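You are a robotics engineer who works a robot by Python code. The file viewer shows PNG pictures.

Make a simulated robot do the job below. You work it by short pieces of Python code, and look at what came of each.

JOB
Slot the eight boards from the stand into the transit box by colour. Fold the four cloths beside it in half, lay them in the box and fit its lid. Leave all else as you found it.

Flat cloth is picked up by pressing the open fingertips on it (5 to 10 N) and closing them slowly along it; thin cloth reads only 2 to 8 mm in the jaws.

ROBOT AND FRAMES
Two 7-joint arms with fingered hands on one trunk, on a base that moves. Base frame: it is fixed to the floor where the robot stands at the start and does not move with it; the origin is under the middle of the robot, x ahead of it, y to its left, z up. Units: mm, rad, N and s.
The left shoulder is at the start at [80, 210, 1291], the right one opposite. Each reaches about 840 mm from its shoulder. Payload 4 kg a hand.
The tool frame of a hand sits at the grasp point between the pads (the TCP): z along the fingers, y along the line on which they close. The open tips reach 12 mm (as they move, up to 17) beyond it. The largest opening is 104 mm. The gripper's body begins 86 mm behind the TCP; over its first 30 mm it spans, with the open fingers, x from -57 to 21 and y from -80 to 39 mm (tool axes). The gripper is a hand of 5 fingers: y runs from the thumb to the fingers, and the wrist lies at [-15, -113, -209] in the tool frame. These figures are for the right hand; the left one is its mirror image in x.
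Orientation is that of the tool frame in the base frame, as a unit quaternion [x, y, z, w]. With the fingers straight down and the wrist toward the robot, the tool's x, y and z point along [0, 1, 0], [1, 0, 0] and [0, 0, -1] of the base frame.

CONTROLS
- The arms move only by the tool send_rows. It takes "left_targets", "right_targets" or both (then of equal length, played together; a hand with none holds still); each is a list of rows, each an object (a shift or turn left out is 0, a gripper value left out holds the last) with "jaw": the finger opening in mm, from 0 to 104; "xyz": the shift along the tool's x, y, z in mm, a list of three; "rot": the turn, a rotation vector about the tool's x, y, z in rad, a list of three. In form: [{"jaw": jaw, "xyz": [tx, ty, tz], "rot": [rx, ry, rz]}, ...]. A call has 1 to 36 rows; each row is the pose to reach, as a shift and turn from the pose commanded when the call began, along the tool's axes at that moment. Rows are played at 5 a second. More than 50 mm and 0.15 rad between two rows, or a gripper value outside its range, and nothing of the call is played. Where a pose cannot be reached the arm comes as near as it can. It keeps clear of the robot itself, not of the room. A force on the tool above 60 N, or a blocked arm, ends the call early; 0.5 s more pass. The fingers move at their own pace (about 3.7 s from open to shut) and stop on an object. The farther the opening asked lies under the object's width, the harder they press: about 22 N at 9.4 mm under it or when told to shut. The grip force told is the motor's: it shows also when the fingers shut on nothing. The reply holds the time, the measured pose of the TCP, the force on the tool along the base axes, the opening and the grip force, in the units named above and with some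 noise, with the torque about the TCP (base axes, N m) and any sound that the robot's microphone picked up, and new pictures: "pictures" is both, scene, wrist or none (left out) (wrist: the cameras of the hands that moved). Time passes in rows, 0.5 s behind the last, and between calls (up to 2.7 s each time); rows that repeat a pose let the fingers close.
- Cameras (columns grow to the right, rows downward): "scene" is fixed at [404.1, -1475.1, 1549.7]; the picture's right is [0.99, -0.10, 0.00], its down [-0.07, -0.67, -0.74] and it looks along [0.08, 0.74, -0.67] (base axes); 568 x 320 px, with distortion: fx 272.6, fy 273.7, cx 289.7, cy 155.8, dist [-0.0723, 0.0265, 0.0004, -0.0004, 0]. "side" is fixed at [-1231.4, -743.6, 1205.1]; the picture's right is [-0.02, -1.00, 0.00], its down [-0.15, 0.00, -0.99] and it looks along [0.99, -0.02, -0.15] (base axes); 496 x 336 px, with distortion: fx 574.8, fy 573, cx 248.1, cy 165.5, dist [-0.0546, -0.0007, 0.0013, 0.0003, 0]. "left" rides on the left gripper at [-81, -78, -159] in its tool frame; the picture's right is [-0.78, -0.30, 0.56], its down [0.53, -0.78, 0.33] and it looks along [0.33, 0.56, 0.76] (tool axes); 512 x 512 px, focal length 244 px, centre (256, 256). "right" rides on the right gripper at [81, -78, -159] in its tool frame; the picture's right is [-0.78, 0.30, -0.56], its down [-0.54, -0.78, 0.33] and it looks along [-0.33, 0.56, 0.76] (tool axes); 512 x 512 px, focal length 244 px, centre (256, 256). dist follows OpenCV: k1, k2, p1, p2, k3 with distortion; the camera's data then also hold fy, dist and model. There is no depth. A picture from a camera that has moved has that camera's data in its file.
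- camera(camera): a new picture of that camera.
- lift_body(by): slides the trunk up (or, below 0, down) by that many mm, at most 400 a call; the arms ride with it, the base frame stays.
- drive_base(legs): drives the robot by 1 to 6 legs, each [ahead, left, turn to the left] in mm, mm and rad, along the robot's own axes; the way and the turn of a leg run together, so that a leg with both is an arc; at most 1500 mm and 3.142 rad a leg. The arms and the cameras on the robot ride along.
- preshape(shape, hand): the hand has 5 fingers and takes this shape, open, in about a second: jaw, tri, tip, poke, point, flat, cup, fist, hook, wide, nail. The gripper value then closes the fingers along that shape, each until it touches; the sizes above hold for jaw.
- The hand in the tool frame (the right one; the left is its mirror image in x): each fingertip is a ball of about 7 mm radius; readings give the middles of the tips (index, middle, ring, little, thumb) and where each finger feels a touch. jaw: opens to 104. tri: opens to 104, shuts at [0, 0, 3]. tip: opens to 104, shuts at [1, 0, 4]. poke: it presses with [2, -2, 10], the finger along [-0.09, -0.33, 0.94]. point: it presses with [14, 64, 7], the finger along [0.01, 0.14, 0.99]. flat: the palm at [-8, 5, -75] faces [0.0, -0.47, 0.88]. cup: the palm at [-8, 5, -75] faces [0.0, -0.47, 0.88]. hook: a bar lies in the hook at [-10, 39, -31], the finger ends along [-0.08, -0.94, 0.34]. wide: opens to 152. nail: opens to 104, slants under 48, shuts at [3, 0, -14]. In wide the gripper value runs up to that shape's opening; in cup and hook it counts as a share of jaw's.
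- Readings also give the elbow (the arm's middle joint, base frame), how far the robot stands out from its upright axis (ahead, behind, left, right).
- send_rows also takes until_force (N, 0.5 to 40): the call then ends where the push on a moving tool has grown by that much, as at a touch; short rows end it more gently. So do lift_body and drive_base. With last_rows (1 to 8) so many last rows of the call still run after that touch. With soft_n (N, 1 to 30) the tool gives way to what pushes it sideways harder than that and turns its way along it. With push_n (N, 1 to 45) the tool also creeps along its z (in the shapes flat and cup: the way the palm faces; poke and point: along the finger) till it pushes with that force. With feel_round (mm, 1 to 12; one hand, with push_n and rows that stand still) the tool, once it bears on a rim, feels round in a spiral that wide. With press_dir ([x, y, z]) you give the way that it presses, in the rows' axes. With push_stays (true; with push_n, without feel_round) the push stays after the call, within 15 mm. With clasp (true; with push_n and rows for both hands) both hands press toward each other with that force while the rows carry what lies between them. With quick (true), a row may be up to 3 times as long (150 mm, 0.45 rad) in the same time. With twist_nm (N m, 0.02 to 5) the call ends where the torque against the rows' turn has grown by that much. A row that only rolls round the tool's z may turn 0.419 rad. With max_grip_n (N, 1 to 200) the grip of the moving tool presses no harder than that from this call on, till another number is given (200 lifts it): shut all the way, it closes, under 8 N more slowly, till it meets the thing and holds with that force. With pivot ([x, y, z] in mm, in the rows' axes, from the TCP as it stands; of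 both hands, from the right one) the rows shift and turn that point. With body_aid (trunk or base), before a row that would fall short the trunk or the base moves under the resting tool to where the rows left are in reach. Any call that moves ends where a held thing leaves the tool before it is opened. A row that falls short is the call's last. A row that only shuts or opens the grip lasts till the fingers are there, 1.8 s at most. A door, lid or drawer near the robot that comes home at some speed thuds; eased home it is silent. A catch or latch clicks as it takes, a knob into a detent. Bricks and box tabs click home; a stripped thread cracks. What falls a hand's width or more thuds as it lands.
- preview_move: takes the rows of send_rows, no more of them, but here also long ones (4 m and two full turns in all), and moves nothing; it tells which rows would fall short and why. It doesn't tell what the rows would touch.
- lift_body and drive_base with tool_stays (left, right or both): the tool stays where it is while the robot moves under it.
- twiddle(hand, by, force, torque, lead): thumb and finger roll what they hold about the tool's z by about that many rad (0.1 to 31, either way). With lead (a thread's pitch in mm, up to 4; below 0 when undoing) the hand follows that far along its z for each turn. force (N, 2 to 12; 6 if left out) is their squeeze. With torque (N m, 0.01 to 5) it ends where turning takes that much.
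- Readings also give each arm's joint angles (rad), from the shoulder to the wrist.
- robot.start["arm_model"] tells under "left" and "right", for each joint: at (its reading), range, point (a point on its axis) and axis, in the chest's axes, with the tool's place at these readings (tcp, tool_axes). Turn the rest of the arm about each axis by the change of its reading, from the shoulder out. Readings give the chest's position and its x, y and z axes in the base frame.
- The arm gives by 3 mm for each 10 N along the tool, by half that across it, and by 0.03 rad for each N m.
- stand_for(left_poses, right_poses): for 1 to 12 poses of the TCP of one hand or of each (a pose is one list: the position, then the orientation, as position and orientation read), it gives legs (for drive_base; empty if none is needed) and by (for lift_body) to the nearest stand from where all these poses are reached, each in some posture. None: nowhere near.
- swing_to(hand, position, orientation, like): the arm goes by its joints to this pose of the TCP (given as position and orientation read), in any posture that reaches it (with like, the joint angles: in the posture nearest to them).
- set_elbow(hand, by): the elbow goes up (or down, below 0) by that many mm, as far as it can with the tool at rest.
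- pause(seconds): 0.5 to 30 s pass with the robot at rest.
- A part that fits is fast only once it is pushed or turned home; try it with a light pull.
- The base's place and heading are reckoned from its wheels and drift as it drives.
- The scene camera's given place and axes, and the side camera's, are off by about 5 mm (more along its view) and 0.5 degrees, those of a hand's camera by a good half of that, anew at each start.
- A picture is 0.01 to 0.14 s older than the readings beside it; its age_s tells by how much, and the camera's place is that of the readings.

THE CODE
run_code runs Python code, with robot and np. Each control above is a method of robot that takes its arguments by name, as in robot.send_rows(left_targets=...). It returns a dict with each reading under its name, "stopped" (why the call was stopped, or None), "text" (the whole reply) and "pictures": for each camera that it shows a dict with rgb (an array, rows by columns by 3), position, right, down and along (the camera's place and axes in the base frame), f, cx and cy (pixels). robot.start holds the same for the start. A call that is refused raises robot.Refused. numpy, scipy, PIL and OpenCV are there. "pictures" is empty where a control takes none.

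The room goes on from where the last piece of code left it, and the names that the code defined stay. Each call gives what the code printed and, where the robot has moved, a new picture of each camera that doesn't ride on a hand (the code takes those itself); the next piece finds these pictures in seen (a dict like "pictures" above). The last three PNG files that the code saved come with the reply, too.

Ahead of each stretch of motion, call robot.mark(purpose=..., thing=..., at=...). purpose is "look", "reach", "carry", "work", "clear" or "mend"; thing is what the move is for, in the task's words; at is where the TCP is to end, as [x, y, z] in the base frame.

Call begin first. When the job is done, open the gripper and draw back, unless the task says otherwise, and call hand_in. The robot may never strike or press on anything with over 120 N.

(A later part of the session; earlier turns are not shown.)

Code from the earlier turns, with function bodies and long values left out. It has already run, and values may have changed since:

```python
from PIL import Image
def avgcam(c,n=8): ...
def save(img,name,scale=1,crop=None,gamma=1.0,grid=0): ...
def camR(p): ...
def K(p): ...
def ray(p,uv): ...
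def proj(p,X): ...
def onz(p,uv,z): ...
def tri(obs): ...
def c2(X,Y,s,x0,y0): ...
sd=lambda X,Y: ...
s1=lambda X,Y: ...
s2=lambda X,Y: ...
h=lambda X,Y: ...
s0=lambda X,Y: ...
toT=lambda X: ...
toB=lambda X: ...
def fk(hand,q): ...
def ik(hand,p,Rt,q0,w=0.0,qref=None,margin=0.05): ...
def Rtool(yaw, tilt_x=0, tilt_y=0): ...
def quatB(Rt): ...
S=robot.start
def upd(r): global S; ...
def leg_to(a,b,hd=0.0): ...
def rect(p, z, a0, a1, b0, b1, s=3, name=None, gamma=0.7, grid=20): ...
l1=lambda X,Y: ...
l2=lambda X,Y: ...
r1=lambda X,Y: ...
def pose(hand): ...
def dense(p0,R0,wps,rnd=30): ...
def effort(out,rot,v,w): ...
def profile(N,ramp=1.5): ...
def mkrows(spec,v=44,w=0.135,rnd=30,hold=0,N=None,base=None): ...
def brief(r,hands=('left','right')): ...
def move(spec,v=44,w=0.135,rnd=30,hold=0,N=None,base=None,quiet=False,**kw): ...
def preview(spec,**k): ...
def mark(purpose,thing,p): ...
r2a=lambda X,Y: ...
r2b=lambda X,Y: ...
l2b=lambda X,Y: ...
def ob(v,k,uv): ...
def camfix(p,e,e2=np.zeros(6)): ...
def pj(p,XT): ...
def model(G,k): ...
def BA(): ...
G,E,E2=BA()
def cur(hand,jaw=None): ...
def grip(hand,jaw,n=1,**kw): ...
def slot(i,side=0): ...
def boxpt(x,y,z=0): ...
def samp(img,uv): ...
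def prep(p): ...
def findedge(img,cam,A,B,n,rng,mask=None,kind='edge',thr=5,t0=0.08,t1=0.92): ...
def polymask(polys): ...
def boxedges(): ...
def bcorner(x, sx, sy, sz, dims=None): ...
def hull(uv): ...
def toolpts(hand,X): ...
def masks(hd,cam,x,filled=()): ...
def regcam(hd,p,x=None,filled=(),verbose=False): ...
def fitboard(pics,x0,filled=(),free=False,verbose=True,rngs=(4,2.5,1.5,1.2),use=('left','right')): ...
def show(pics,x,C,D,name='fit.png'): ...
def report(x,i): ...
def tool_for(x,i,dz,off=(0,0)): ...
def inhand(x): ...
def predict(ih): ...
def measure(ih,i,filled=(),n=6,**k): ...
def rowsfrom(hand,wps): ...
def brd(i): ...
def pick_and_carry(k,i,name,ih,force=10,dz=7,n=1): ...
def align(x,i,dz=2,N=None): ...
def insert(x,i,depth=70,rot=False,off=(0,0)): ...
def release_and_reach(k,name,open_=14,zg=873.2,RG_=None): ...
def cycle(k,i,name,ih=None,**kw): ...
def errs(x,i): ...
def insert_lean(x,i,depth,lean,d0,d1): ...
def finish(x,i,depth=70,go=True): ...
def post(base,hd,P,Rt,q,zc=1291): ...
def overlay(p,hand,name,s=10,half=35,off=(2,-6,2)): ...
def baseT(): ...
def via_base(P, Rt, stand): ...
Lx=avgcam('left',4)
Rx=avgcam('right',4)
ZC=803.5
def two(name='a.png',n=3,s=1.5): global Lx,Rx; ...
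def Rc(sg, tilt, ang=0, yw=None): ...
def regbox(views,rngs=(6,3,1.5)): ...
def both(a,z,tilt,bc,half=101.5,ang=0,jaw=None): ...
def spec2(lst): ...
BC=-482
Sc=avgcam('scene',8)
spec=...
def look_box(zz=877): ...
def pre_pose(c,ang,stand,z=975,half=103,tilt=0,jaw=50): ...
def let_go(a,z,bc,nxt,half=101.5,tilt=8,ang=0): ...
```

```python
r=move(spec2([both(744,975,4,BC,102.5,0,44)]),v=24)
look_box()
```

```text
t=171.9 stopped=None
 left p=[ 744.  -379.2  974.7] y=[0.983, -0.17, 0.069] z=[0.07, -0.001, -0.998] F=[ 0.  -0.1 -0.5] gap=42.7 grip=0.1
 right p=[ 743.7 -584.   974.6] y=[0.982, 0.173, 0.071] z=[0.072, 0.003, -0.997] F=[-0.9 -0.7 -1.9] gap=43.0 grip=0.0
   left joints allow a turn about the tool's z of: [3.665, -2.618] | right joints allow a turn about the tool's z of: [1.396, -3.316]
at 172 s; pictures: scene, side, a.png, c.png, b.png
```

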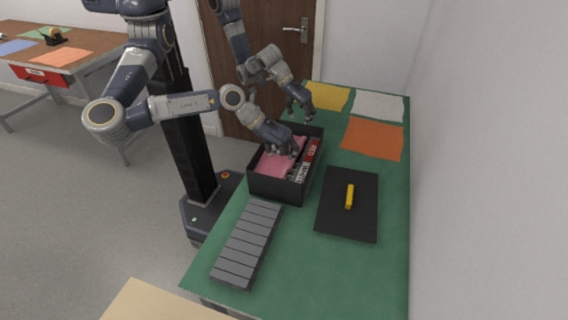

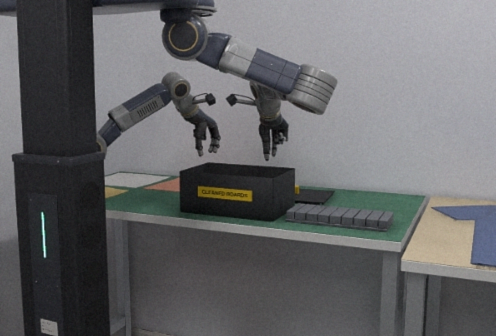

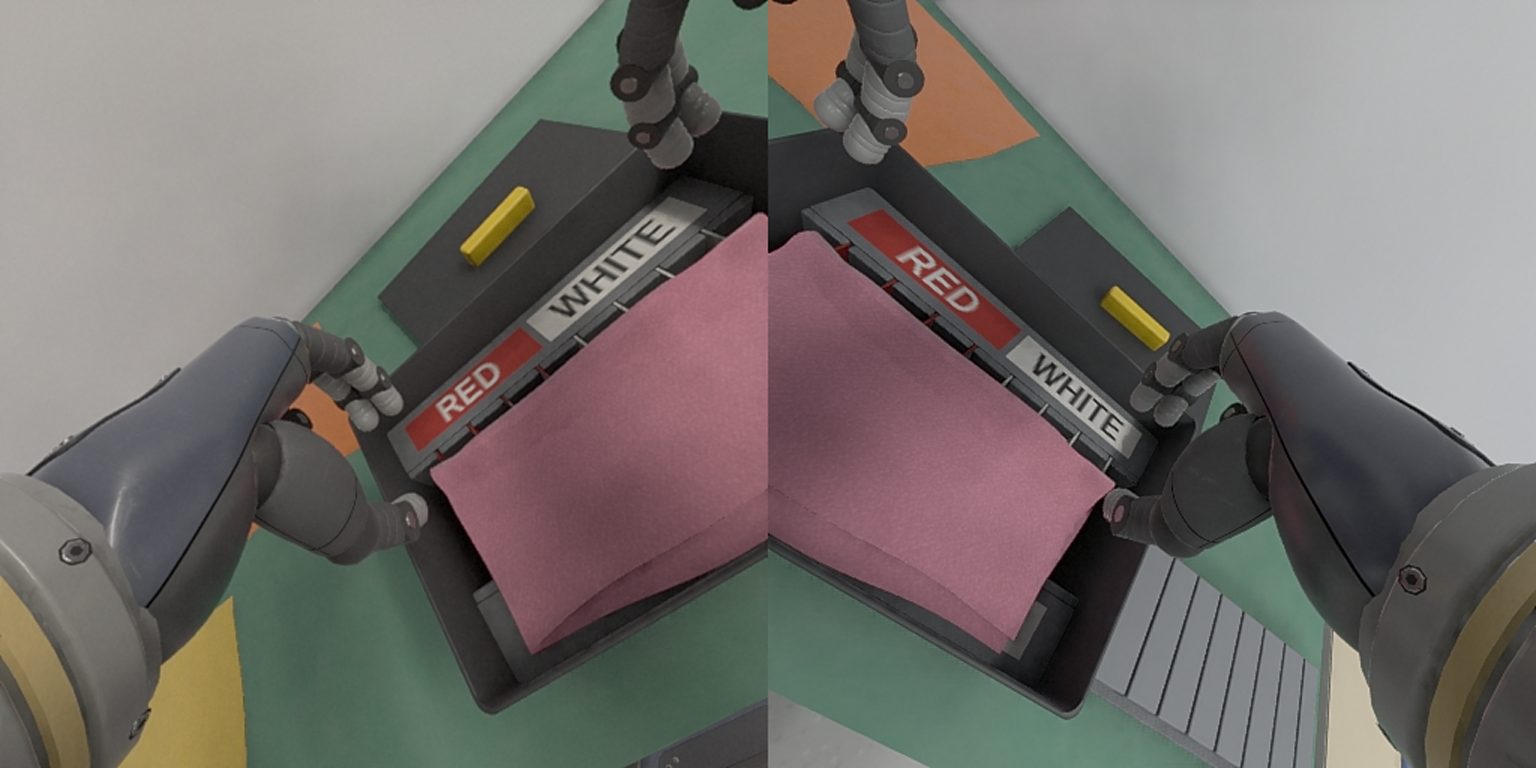

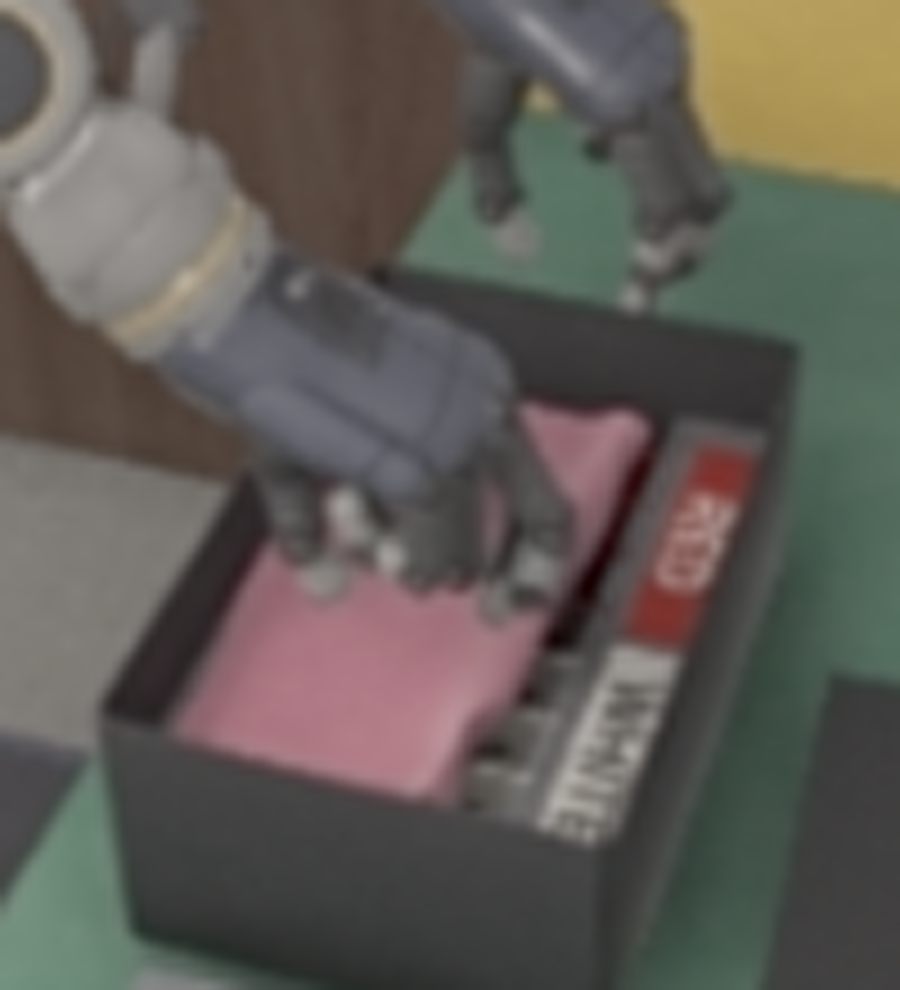

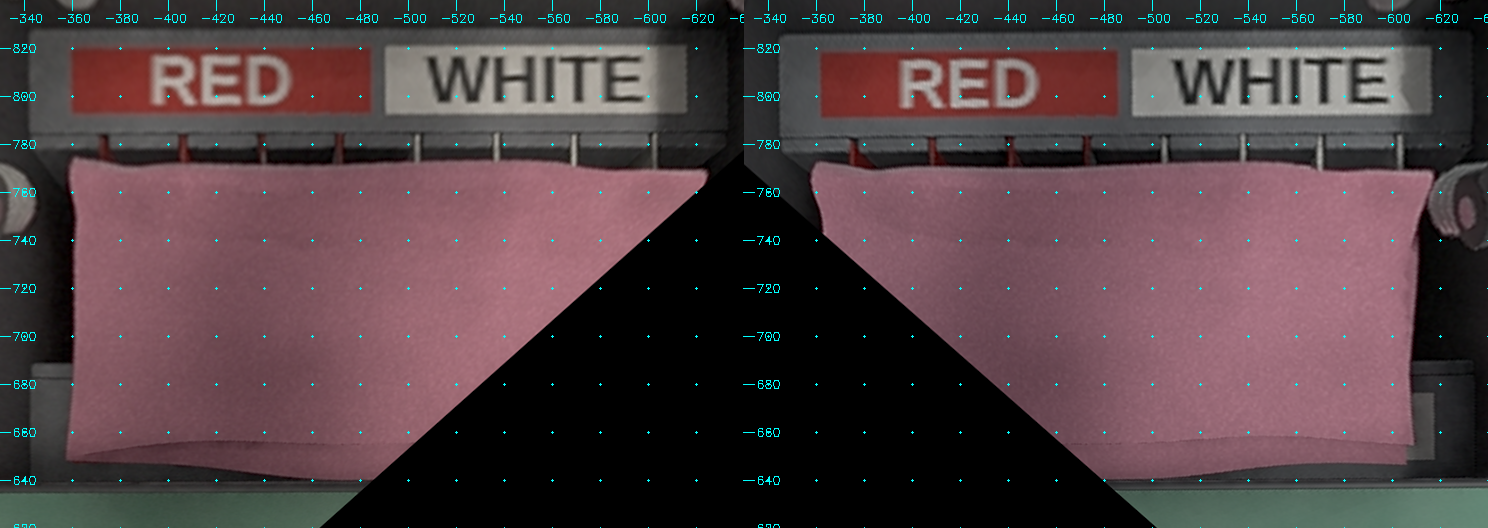

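```python
mark('reach','orange cloth',(1029,-275,814))
r=upd(robot.drive_base(legs=[leg_to(365,-200)])); brief(r); print(baseT(),toT(S['left_elbow']),toT(S['right_elbow']))
two(n=6)
Image.fromarray(np.hstack([rect(camfix(Lx,E['left']),ZC,860,1180,-360,0,2,None,0.7,50),rect(camfix(Rx,E['right']),ZC,860,1180,-360,0,2,None,0.7,50)])).save('c.png')
```

```text
t=174.0 stopped=None
 left p=[ 853.4 -243.8  975.1] y=[0.985, -0.159, 0.066] z=[0.067, -0.001, -0.998] F=[-0.2 -0.2 -1.3] gap=42.7 grip=0.0
 right p=[ 855.3 -449.   974.4] y=[0.981, 0.183, 0.07] z=[0.071, -0.001, -0.997] F=[-1.   0.3 -1.1] gap=43.0 grip=0.2
[ 366.82 -201.63   -0.18] [ 549.63  -32.23 1011.  ] [ 504.36 -682.9  1177.  ]
at 174 s; pictures: scene, side, a.png, c.png
```

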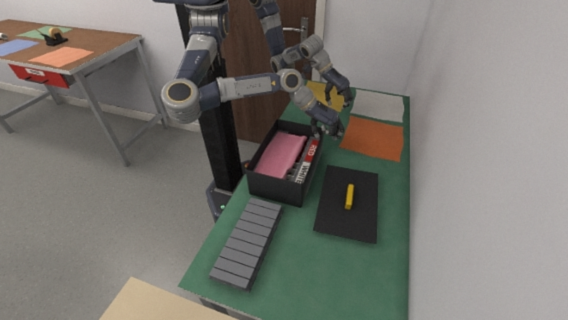

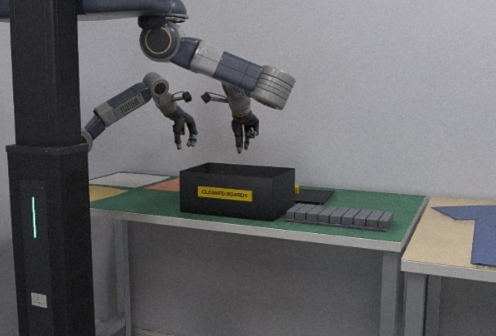

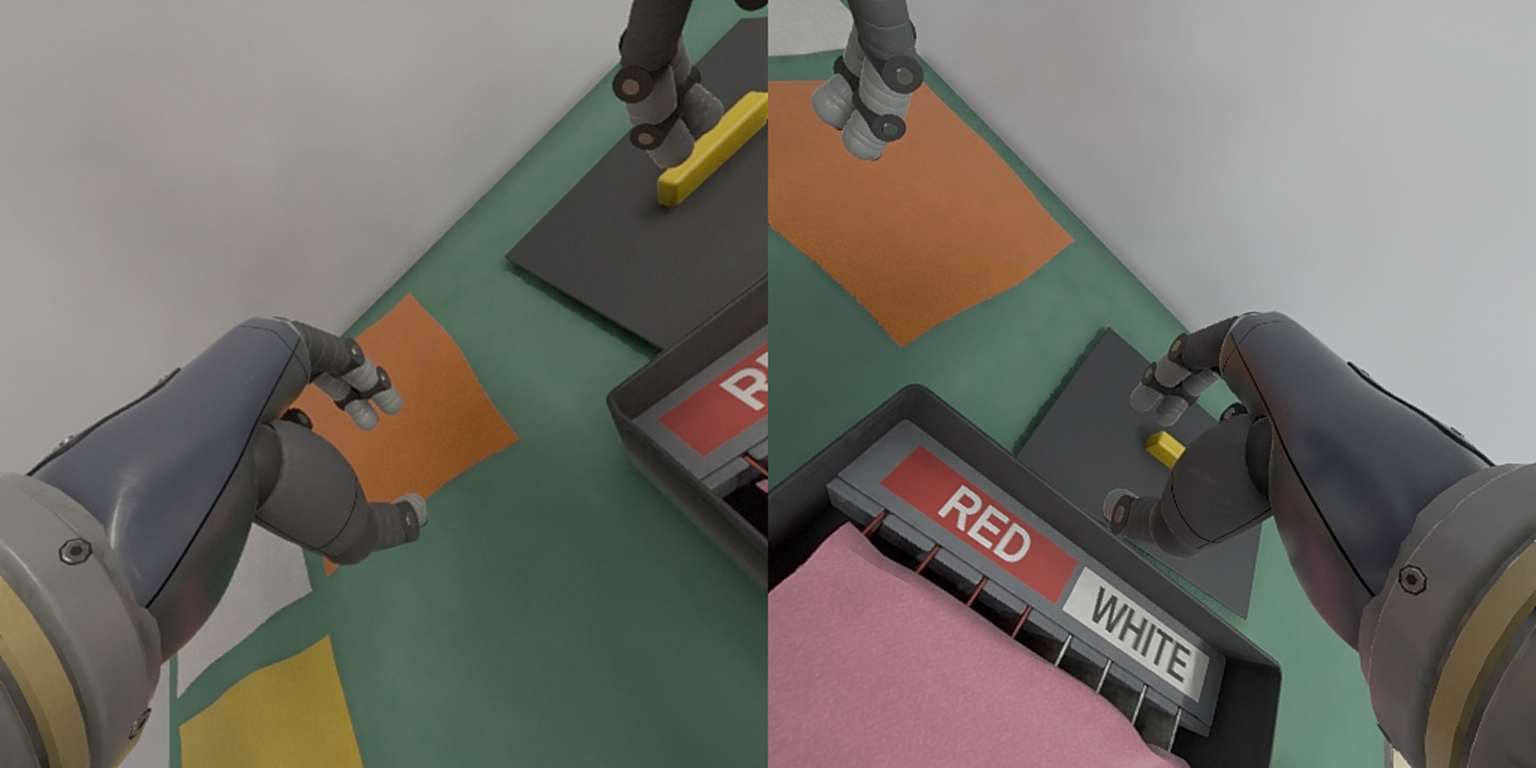

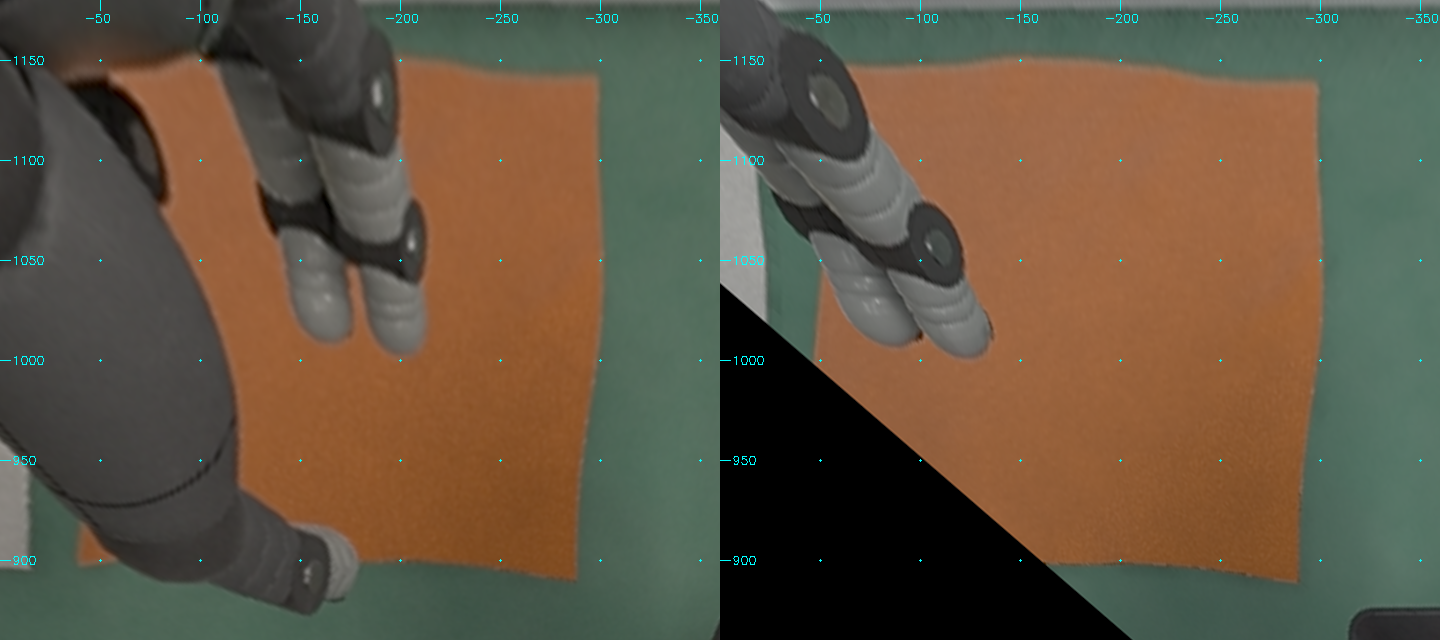

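```python
def pinch(name,c,ang,via,half=102.5,z=817):
    mark('reach',name,both(c[0],z,0,c[1],half,ang)[1][0])
    spec=spec2([both(via[0],via[2],1,via[1],half,ang*0.6,50),both(c[0],885,1,c[1],half,ang,50),both(c[0],z,1,c[1],half,ang,50)])
    t=robot.preview_move(**mkrows(spec,v=40,rnd=[50,35,0]))['text']; print(t.split('\n')[0])
    if not t.startswith('every'): print(t); return None
    r=move(spec,v=40,rnd=[50,35,0]); print(toT(S['left_elbow']),toT(S['right_elbow']))
    if r['stopped']: return r
    el=pose('left')[0]-spec['left'][-1][0]; er=pose('right')[0]-spec['right'][-1][0]; print('err',el,er)
    mark('work',name,both(c[0],812,0,c[1],half,ang)[1][0])
    def rws(hd,e):
        sh=(pose(hd)[1].T@np.array([-e[0],-e[1],0])*0.8).round(2).tolist()
        return [{'xyz':sh}]*7+[{'xyz':sh,'jaw':float(j)} for j in np.linspace(45,0,10)]+[{'xyz':sh,'jaw':0}]*2
    r=upd(robot.send_rows(left_targets=rws('left',el),right_targets=rws('right',er),push_n=7,max_grip_n=14)); brief(r)
    print(S['left_fingertips'],S['right_fingertips'])
    two()
    a0=int(c[0]-160);b0=int(c[1]-180)
    Image.fromarray(np.hstack([rect(camfix(Lx,E['left']),ZC,a0,a0+320,b0,b0+360,2,None,0.7,20),rect(camfix(Rx,E['right']),ZC,a0,a0+320,b0,b0+360,2,None,0.7,20)])).save('c.png')
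    return r
r=pinch('orange cloth',(1026,-171.5),-1.7,(975,-215,965))
```

```text
every row is in reach
t=177.2 stopped=None
 left p=[1029.   -69.9  816.5] y=[0.979, -0.204, 0.018] z=[0.018, 0.001, -1.0] F=[-0.1 -0.6 -0.1] gap=48.5 grip=0.1
 right p=[1022.6 -274.6  817.2] y=[0.989, 0.147, 0.015] z=[0.015, -0.001, -1.0] F=[ 0.  -1.7 -0.7] gap=48.5 grip=0.1
   left joints allow a turn about the tool's z of: [0.873, -1.222] | right joints allow a turn about the tool's z of: [1.047, -0.175]
[ 615.7     3.75 1043.  ] [ 688.62 -487.02 1129.  ]
err [-0.04 -0.87 -0.5 ] [-0.36 -0.66  0.2 ]
t=184.2 stopped=stopped in row 19 (left hand): the held thing left the tool; the commanded pose is now the measured one
 left p=[1032.   -69.7  812.3] y=[0.979, -0.203, 0.024] z=[0.023, -0.006, -1.0] F=[-0.1  1.   4. ] gap=0.0 grip=0.1
 right p=[1024.2 -272.9  811.9] y=[0.989, 0.145, 0.024] z=[0.024, 0.003, -1.0] F=[-1.4  0.2  1.6] gap=7.1 grip=14.4
   left joints allow a turn about the tool's z of: [0.698, -1.222] | right joints allow a turn about the tool's z of: [1.047, -0.175] | stopped in row 19 (left hand): the held thing left the tool; the commanded pose is now the measured one
[[-8.8, 6.6, 4.1], [9.1, 5.0, 4.3], [24.3, -7.5, -55.8], [36.8, -8.3, -62.0], [-0.4, -2.7, 2.1]] [[9.5, 8.4, 2.8], [-7.7, 6.5, 2.7], [-25.0, -4.7, -65.2], [-36.5, -6.0, -70.0], [1.4, -4.1, -0.3]]
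at 184 s; pictures: scene, side, a.png, c.png
```

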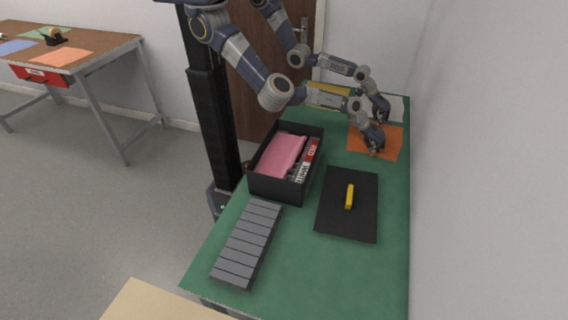

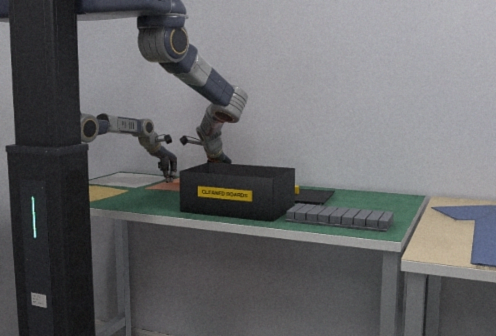

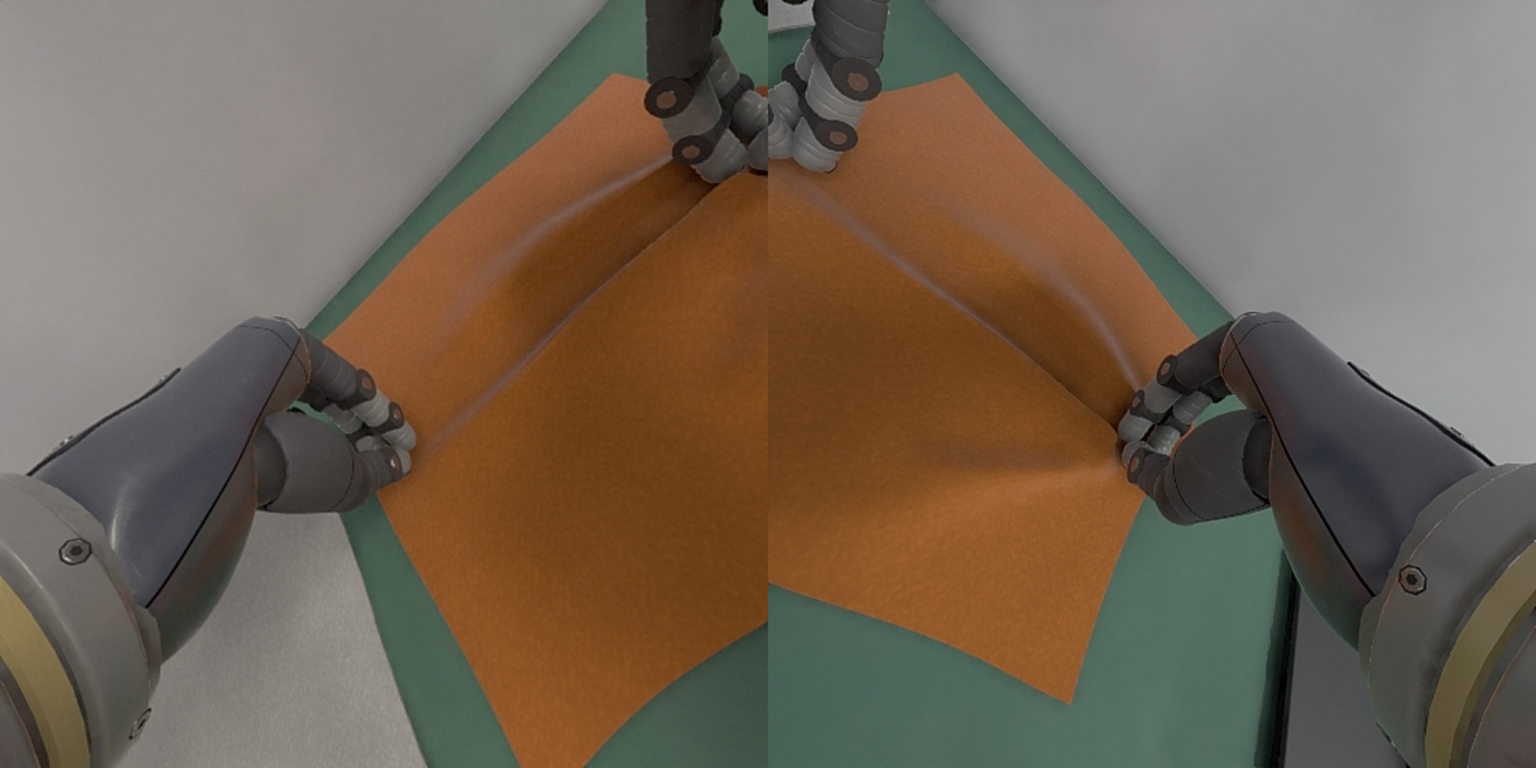

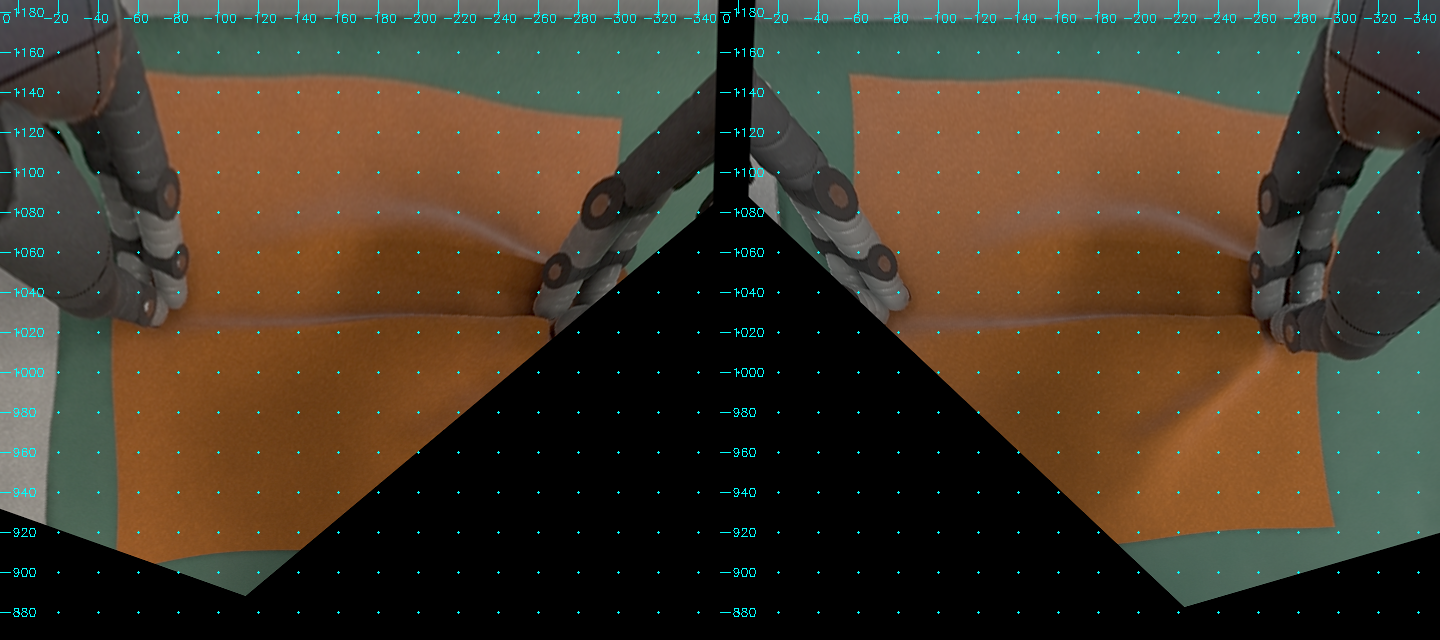

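```python
mark('mend','orange cloth',(1023,-72,812))
p,Rm=pose('left'); Rn=Rc(1,1,-1.7)
wps=[((p[0],p[1],820),Rn,52)]+[((1022,-72,822),Rn,52)]*7+[((1022,-72,817),Rn,52)]
r=upd(robot.send_rows(left_targets=rowsfrom('left',wps))); brief(r)
rows=[{}]*7+[{'jaw':float(j)} for j in np.linspace(47,0,10)]+[{'jaw':0}]*2
r=upd(robot.send_rows(left_targets=rows,push_n=9,max_grip_n=14)); brief(r)
print(S['left_fingertips'],S['right_fingertips'])
def look_cloth(c):
    two(); a0=int(c[0]-160);b0=int(c[1]-180)
    Image.fromarray(np.hstack([rect(camfix(Lx,E['left']),ZC,a0,a0+320,b0,b0+360,2,None,0.7,20),rect(camfix(Rx,E['right']),ZC,a0,a0+320,b0,b0+360,2,None,0.7,20)])).save('c.png')
look_cloth((1026,-171.5))
```

```text
t=186.4 stopped=None
 left p=[1020.5  -71.8  814.4] y=[0.979, -0.204, 0.014] z=[0.014, -0.001, -1.0] F=[-1.6  2.4  0.1] gap=52.7 grip=0.0
 right p=[1024.4 -273.   811.8] y=[0.989, 0.145, 0.024] z=[0.024, 0.003, -1.0] F=[-1.6  0.7  2.4] gap=6.8 grip=13.2
   left joints allow a turn about the tool's z of: [0.873, -1.222]
t=191.3 stopped=None
 left p=[1025.   -71.7  811. ] y=[0.98, -0.199, 0.03] z=[0.029, -0.005, -1.0] F=[2.1 0.  7.4] gap=10.9 grip=13.7
 right p=[1024.  -273.3  811.9] y=[0.989, 0.145, 0.024] z=[0.024, 0.003, -1.0] F=[-2.2  0.3  2.6] gap=6.8 grip=13.7
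   left joints allow a turn about the tool's z of: [0.873, -1.222]
[[-9.1, 12.6, 3.2], [8.6, 10.2, 1.9], [25.9, -4.3, -64.4], [36.6, -5.9, -69.1], [-2.1, -0.1, -1.2]] [[9.5, 8.4, 2.8], [-7.7, 6.5, 2.7], [-25.0, -4.7, -65.2], [-36.5, -6.0, -70.0], [1.4, -4.1, -0.3]]
at 191 s; pictures: scene, side, a.png, c.png
```

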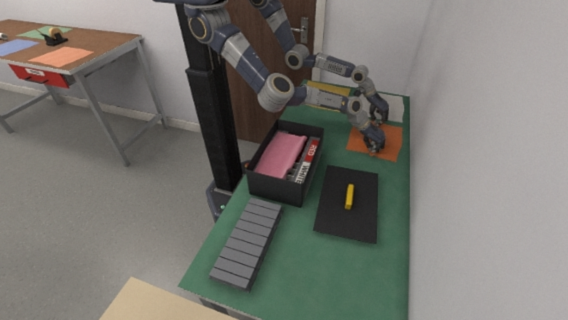

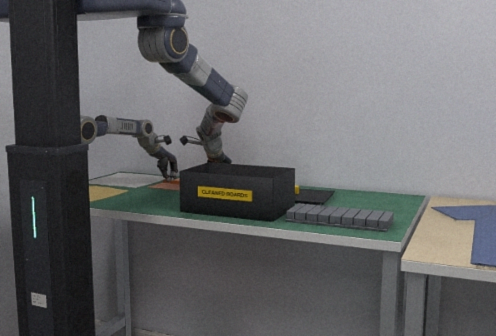

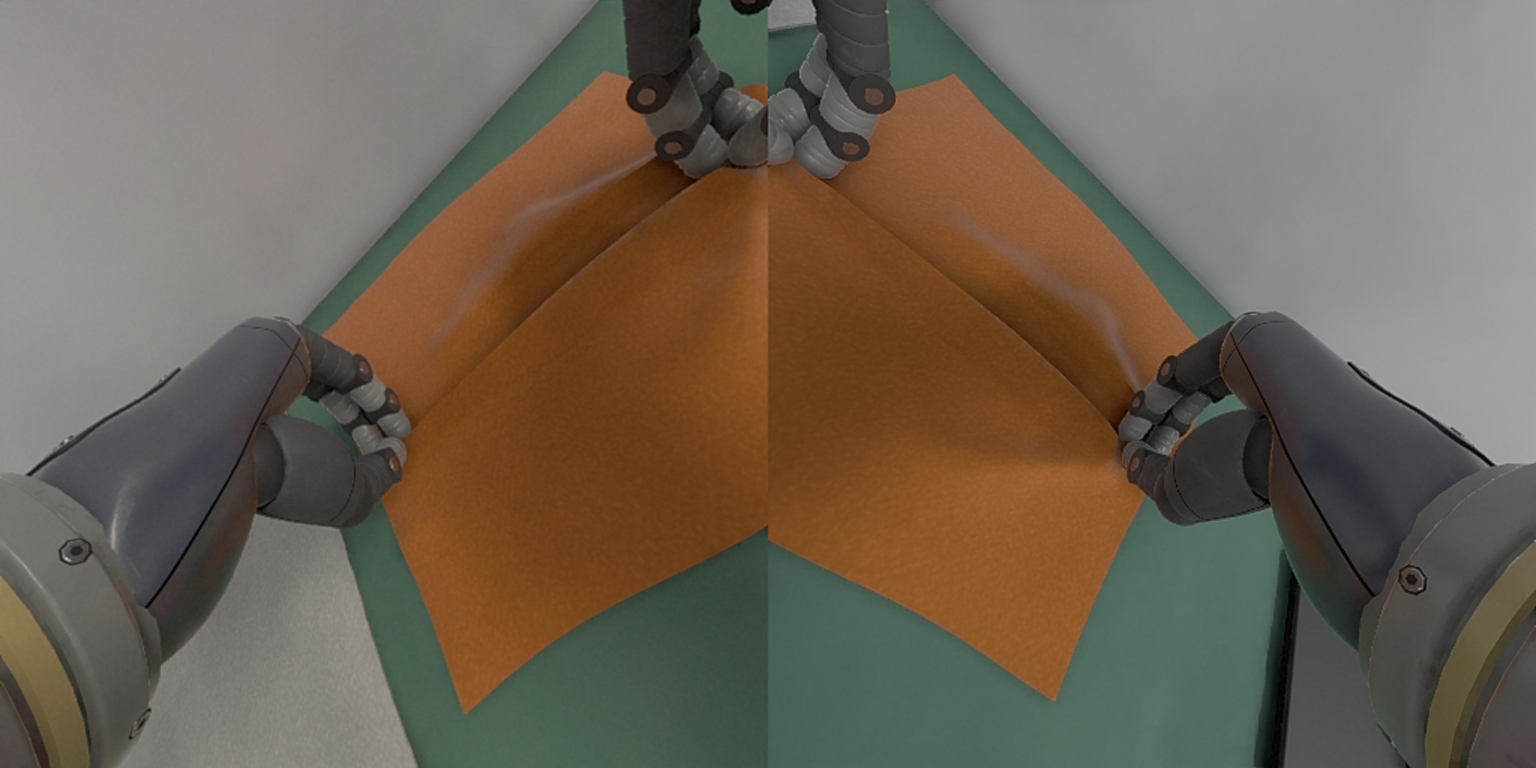

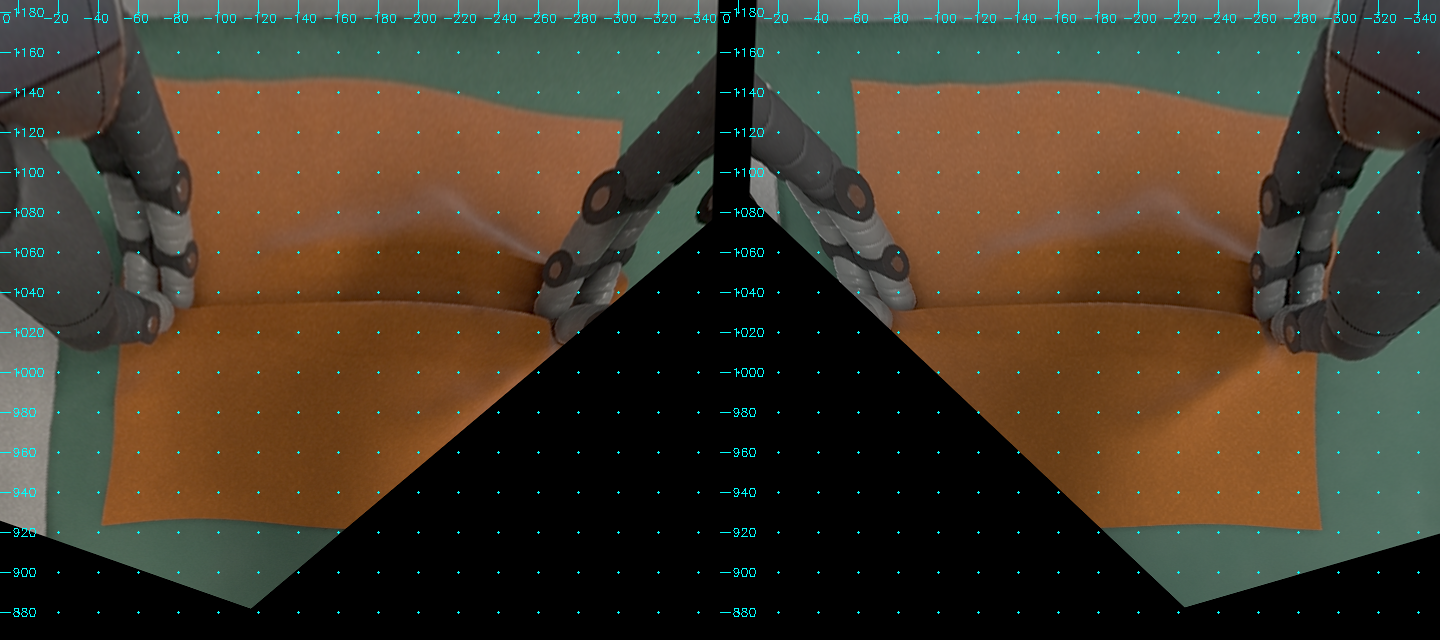

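```python
BSTAND=(250,-450,0)
def lift_cloth(name,stand=BSTAND,a=690,z=1098):
    pl,Rl=pose('left');pr,Rr_=pose('right'); c=(pl+pr)/2; d=pl-pr; half=np.linalg.norm(d[:2])/2
    ang=np.degrees(np.arctan2(-d[0],d[1])); print('half',half,'ang',ang)
    l,r_=both(a,z,15,BC,half,0); el=via_base(l[0],l[1],stand); er=via_base(r_[0],r_[1],stand)
    up=np.array([0,0,1.]); mid=both(c[0]-5,935,6,c[1],half,ang)
    spec={'left':[(pl+up*30,Rl),mid[0],el],'right':[(pr+up*30,Rr_),mid[1],er]}
    t=robot.preview_move(**mkrows(spec,v=28,rnd=[10,60,0]))['text']; print(t.split('\n')[0])
    if not t.startswith('every'): print(t); return None,half
    mark('work',name,er[0])
    r=move(spec,v=28,rnd=[10,60,0]); print(toT(S['left_elbow']),toT(S['right_elbow']))
    return r,half
r,HF=lift_cloth('orange cloth')
def look_hang():
    two(); Sd=avgcam('side',6);Sc=avgcam('scene',6); c=toB((pose('left')[0]+pose('right')[0])/2-[0,0,50])
    for p,nm,s,hw_ in((Sd,'b.png',7,60),(Sc,'c.png',7,50)):
        u=proj(p,c)[0]; x0,y0=max(0,int(u[0]-hw_)),max(0,int(u[1]-hw_)); save(p['rgb'],nm,s,(x0,y0,x0+2*hw_,y0+2*hw_),0.7,10)
look_hang()
```

```text
half 100.81523942341262 ang -0.276980728405789
every row is in reach
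t=195.1 stopped=None
 left p=[ 807.1 -136.  1094. ] y=[0.954, -0.181, 0.237] z=[0.242, 0.006, -0.97] F=[0.4 0.6 0.6] gap=10.0 grip=13.9
 right p=[ 807.1 -336.5 1097. ] y=[0.953, 0.165, 0.254] z=[0.258, -0.001, -0.966] F=[ 0.2  1.2 -2.5] gap=6.6 grip=14.1
   left joints allow a turn about the tool's z of: [4.189, -3.491] | right joints allow a turn about the tool's z of: [0.524, -4.189]
[ 540.27  -11.22 1005.  ] [ 592.17 -651.46 1183.  ]
at 196 s; pictures: scene, side, a.png, b.png, c.png
```

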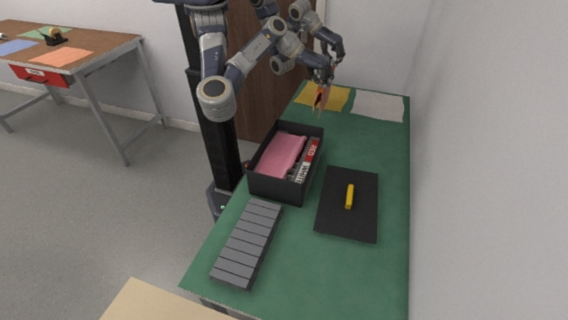

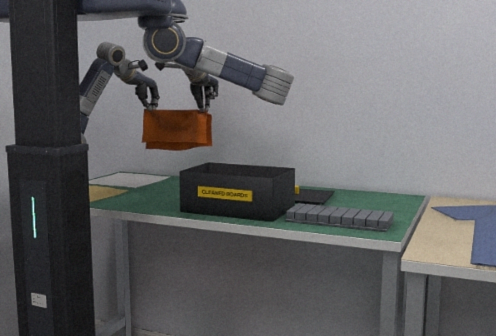

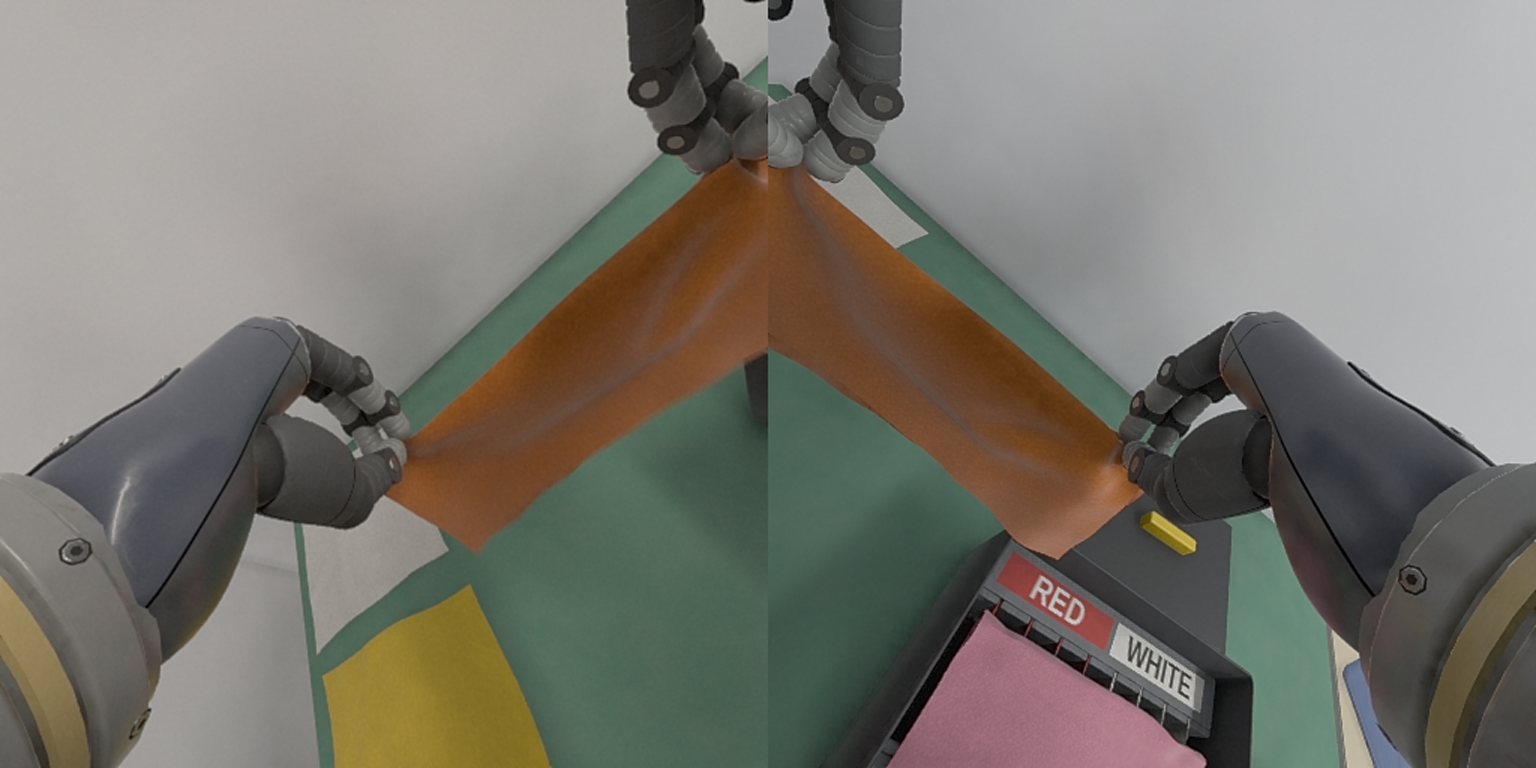

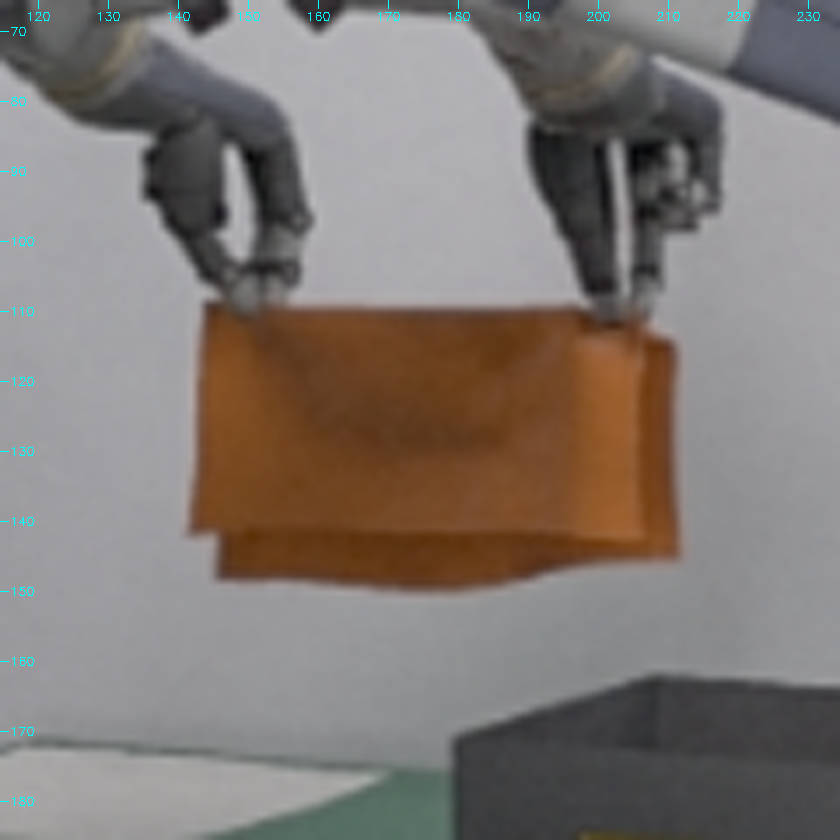

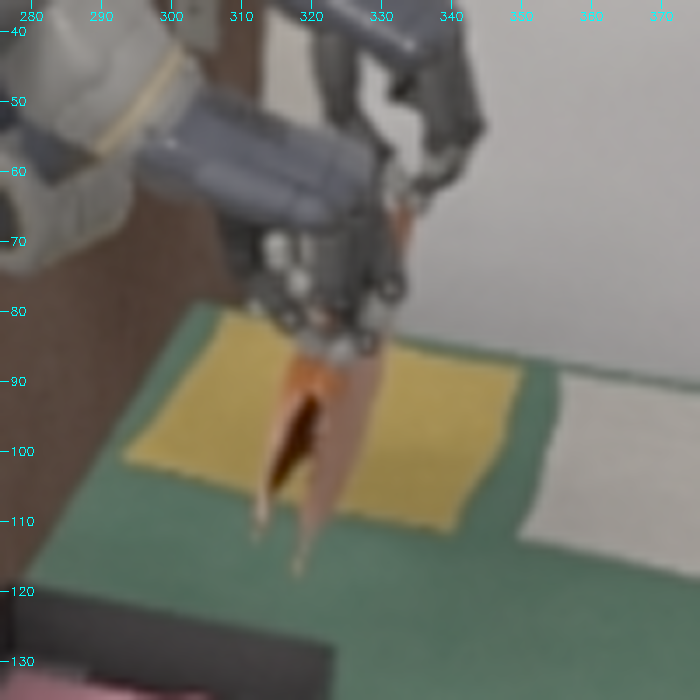

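```python
mark('carry','orange cloth',(775,BC-101,914))
r=upd(robot.drive_base(legs=[leg_to(*BSTAND)])); brief(r); print(baseT())
def look_rim():
    two(n=4)
    Image.fromarray(np.hstack([rect(camfix(Lx,E['left']),928,610,860,-660,-310,2.2,None,0.6,20),rect(camfix(Rx,E['right']),928,610,860,-660,-310,2.2,None,0.6,20)])).save('b.png')
    Sc=avgcam('scene',6); save(Sc['rgb'],'c.png',7,(225,60,345,200),0.7)
look_rim()
```

```text
t=198.7 stopped=None
 left p=[ 695.2 -389.6 1094.4] y=[0.953, -0.183, 0.241] z=[0.246, 0.004, -0.969] F=[-0.9 -0.9 -0.1] gap=10.0 grip=13.9
 right p=[ 694.5 -590.4 1097.3] y=[0.953, 0.165, 0.254] z=[0.258, -0.001, -0.966] F=[ 0.7 -0.  -1.9] gap=6.6 grip=13.9
[ 259.06 -450.81   -0.18]
at 200 s; pictures: scene, side, a.png, b.png, c.png
```

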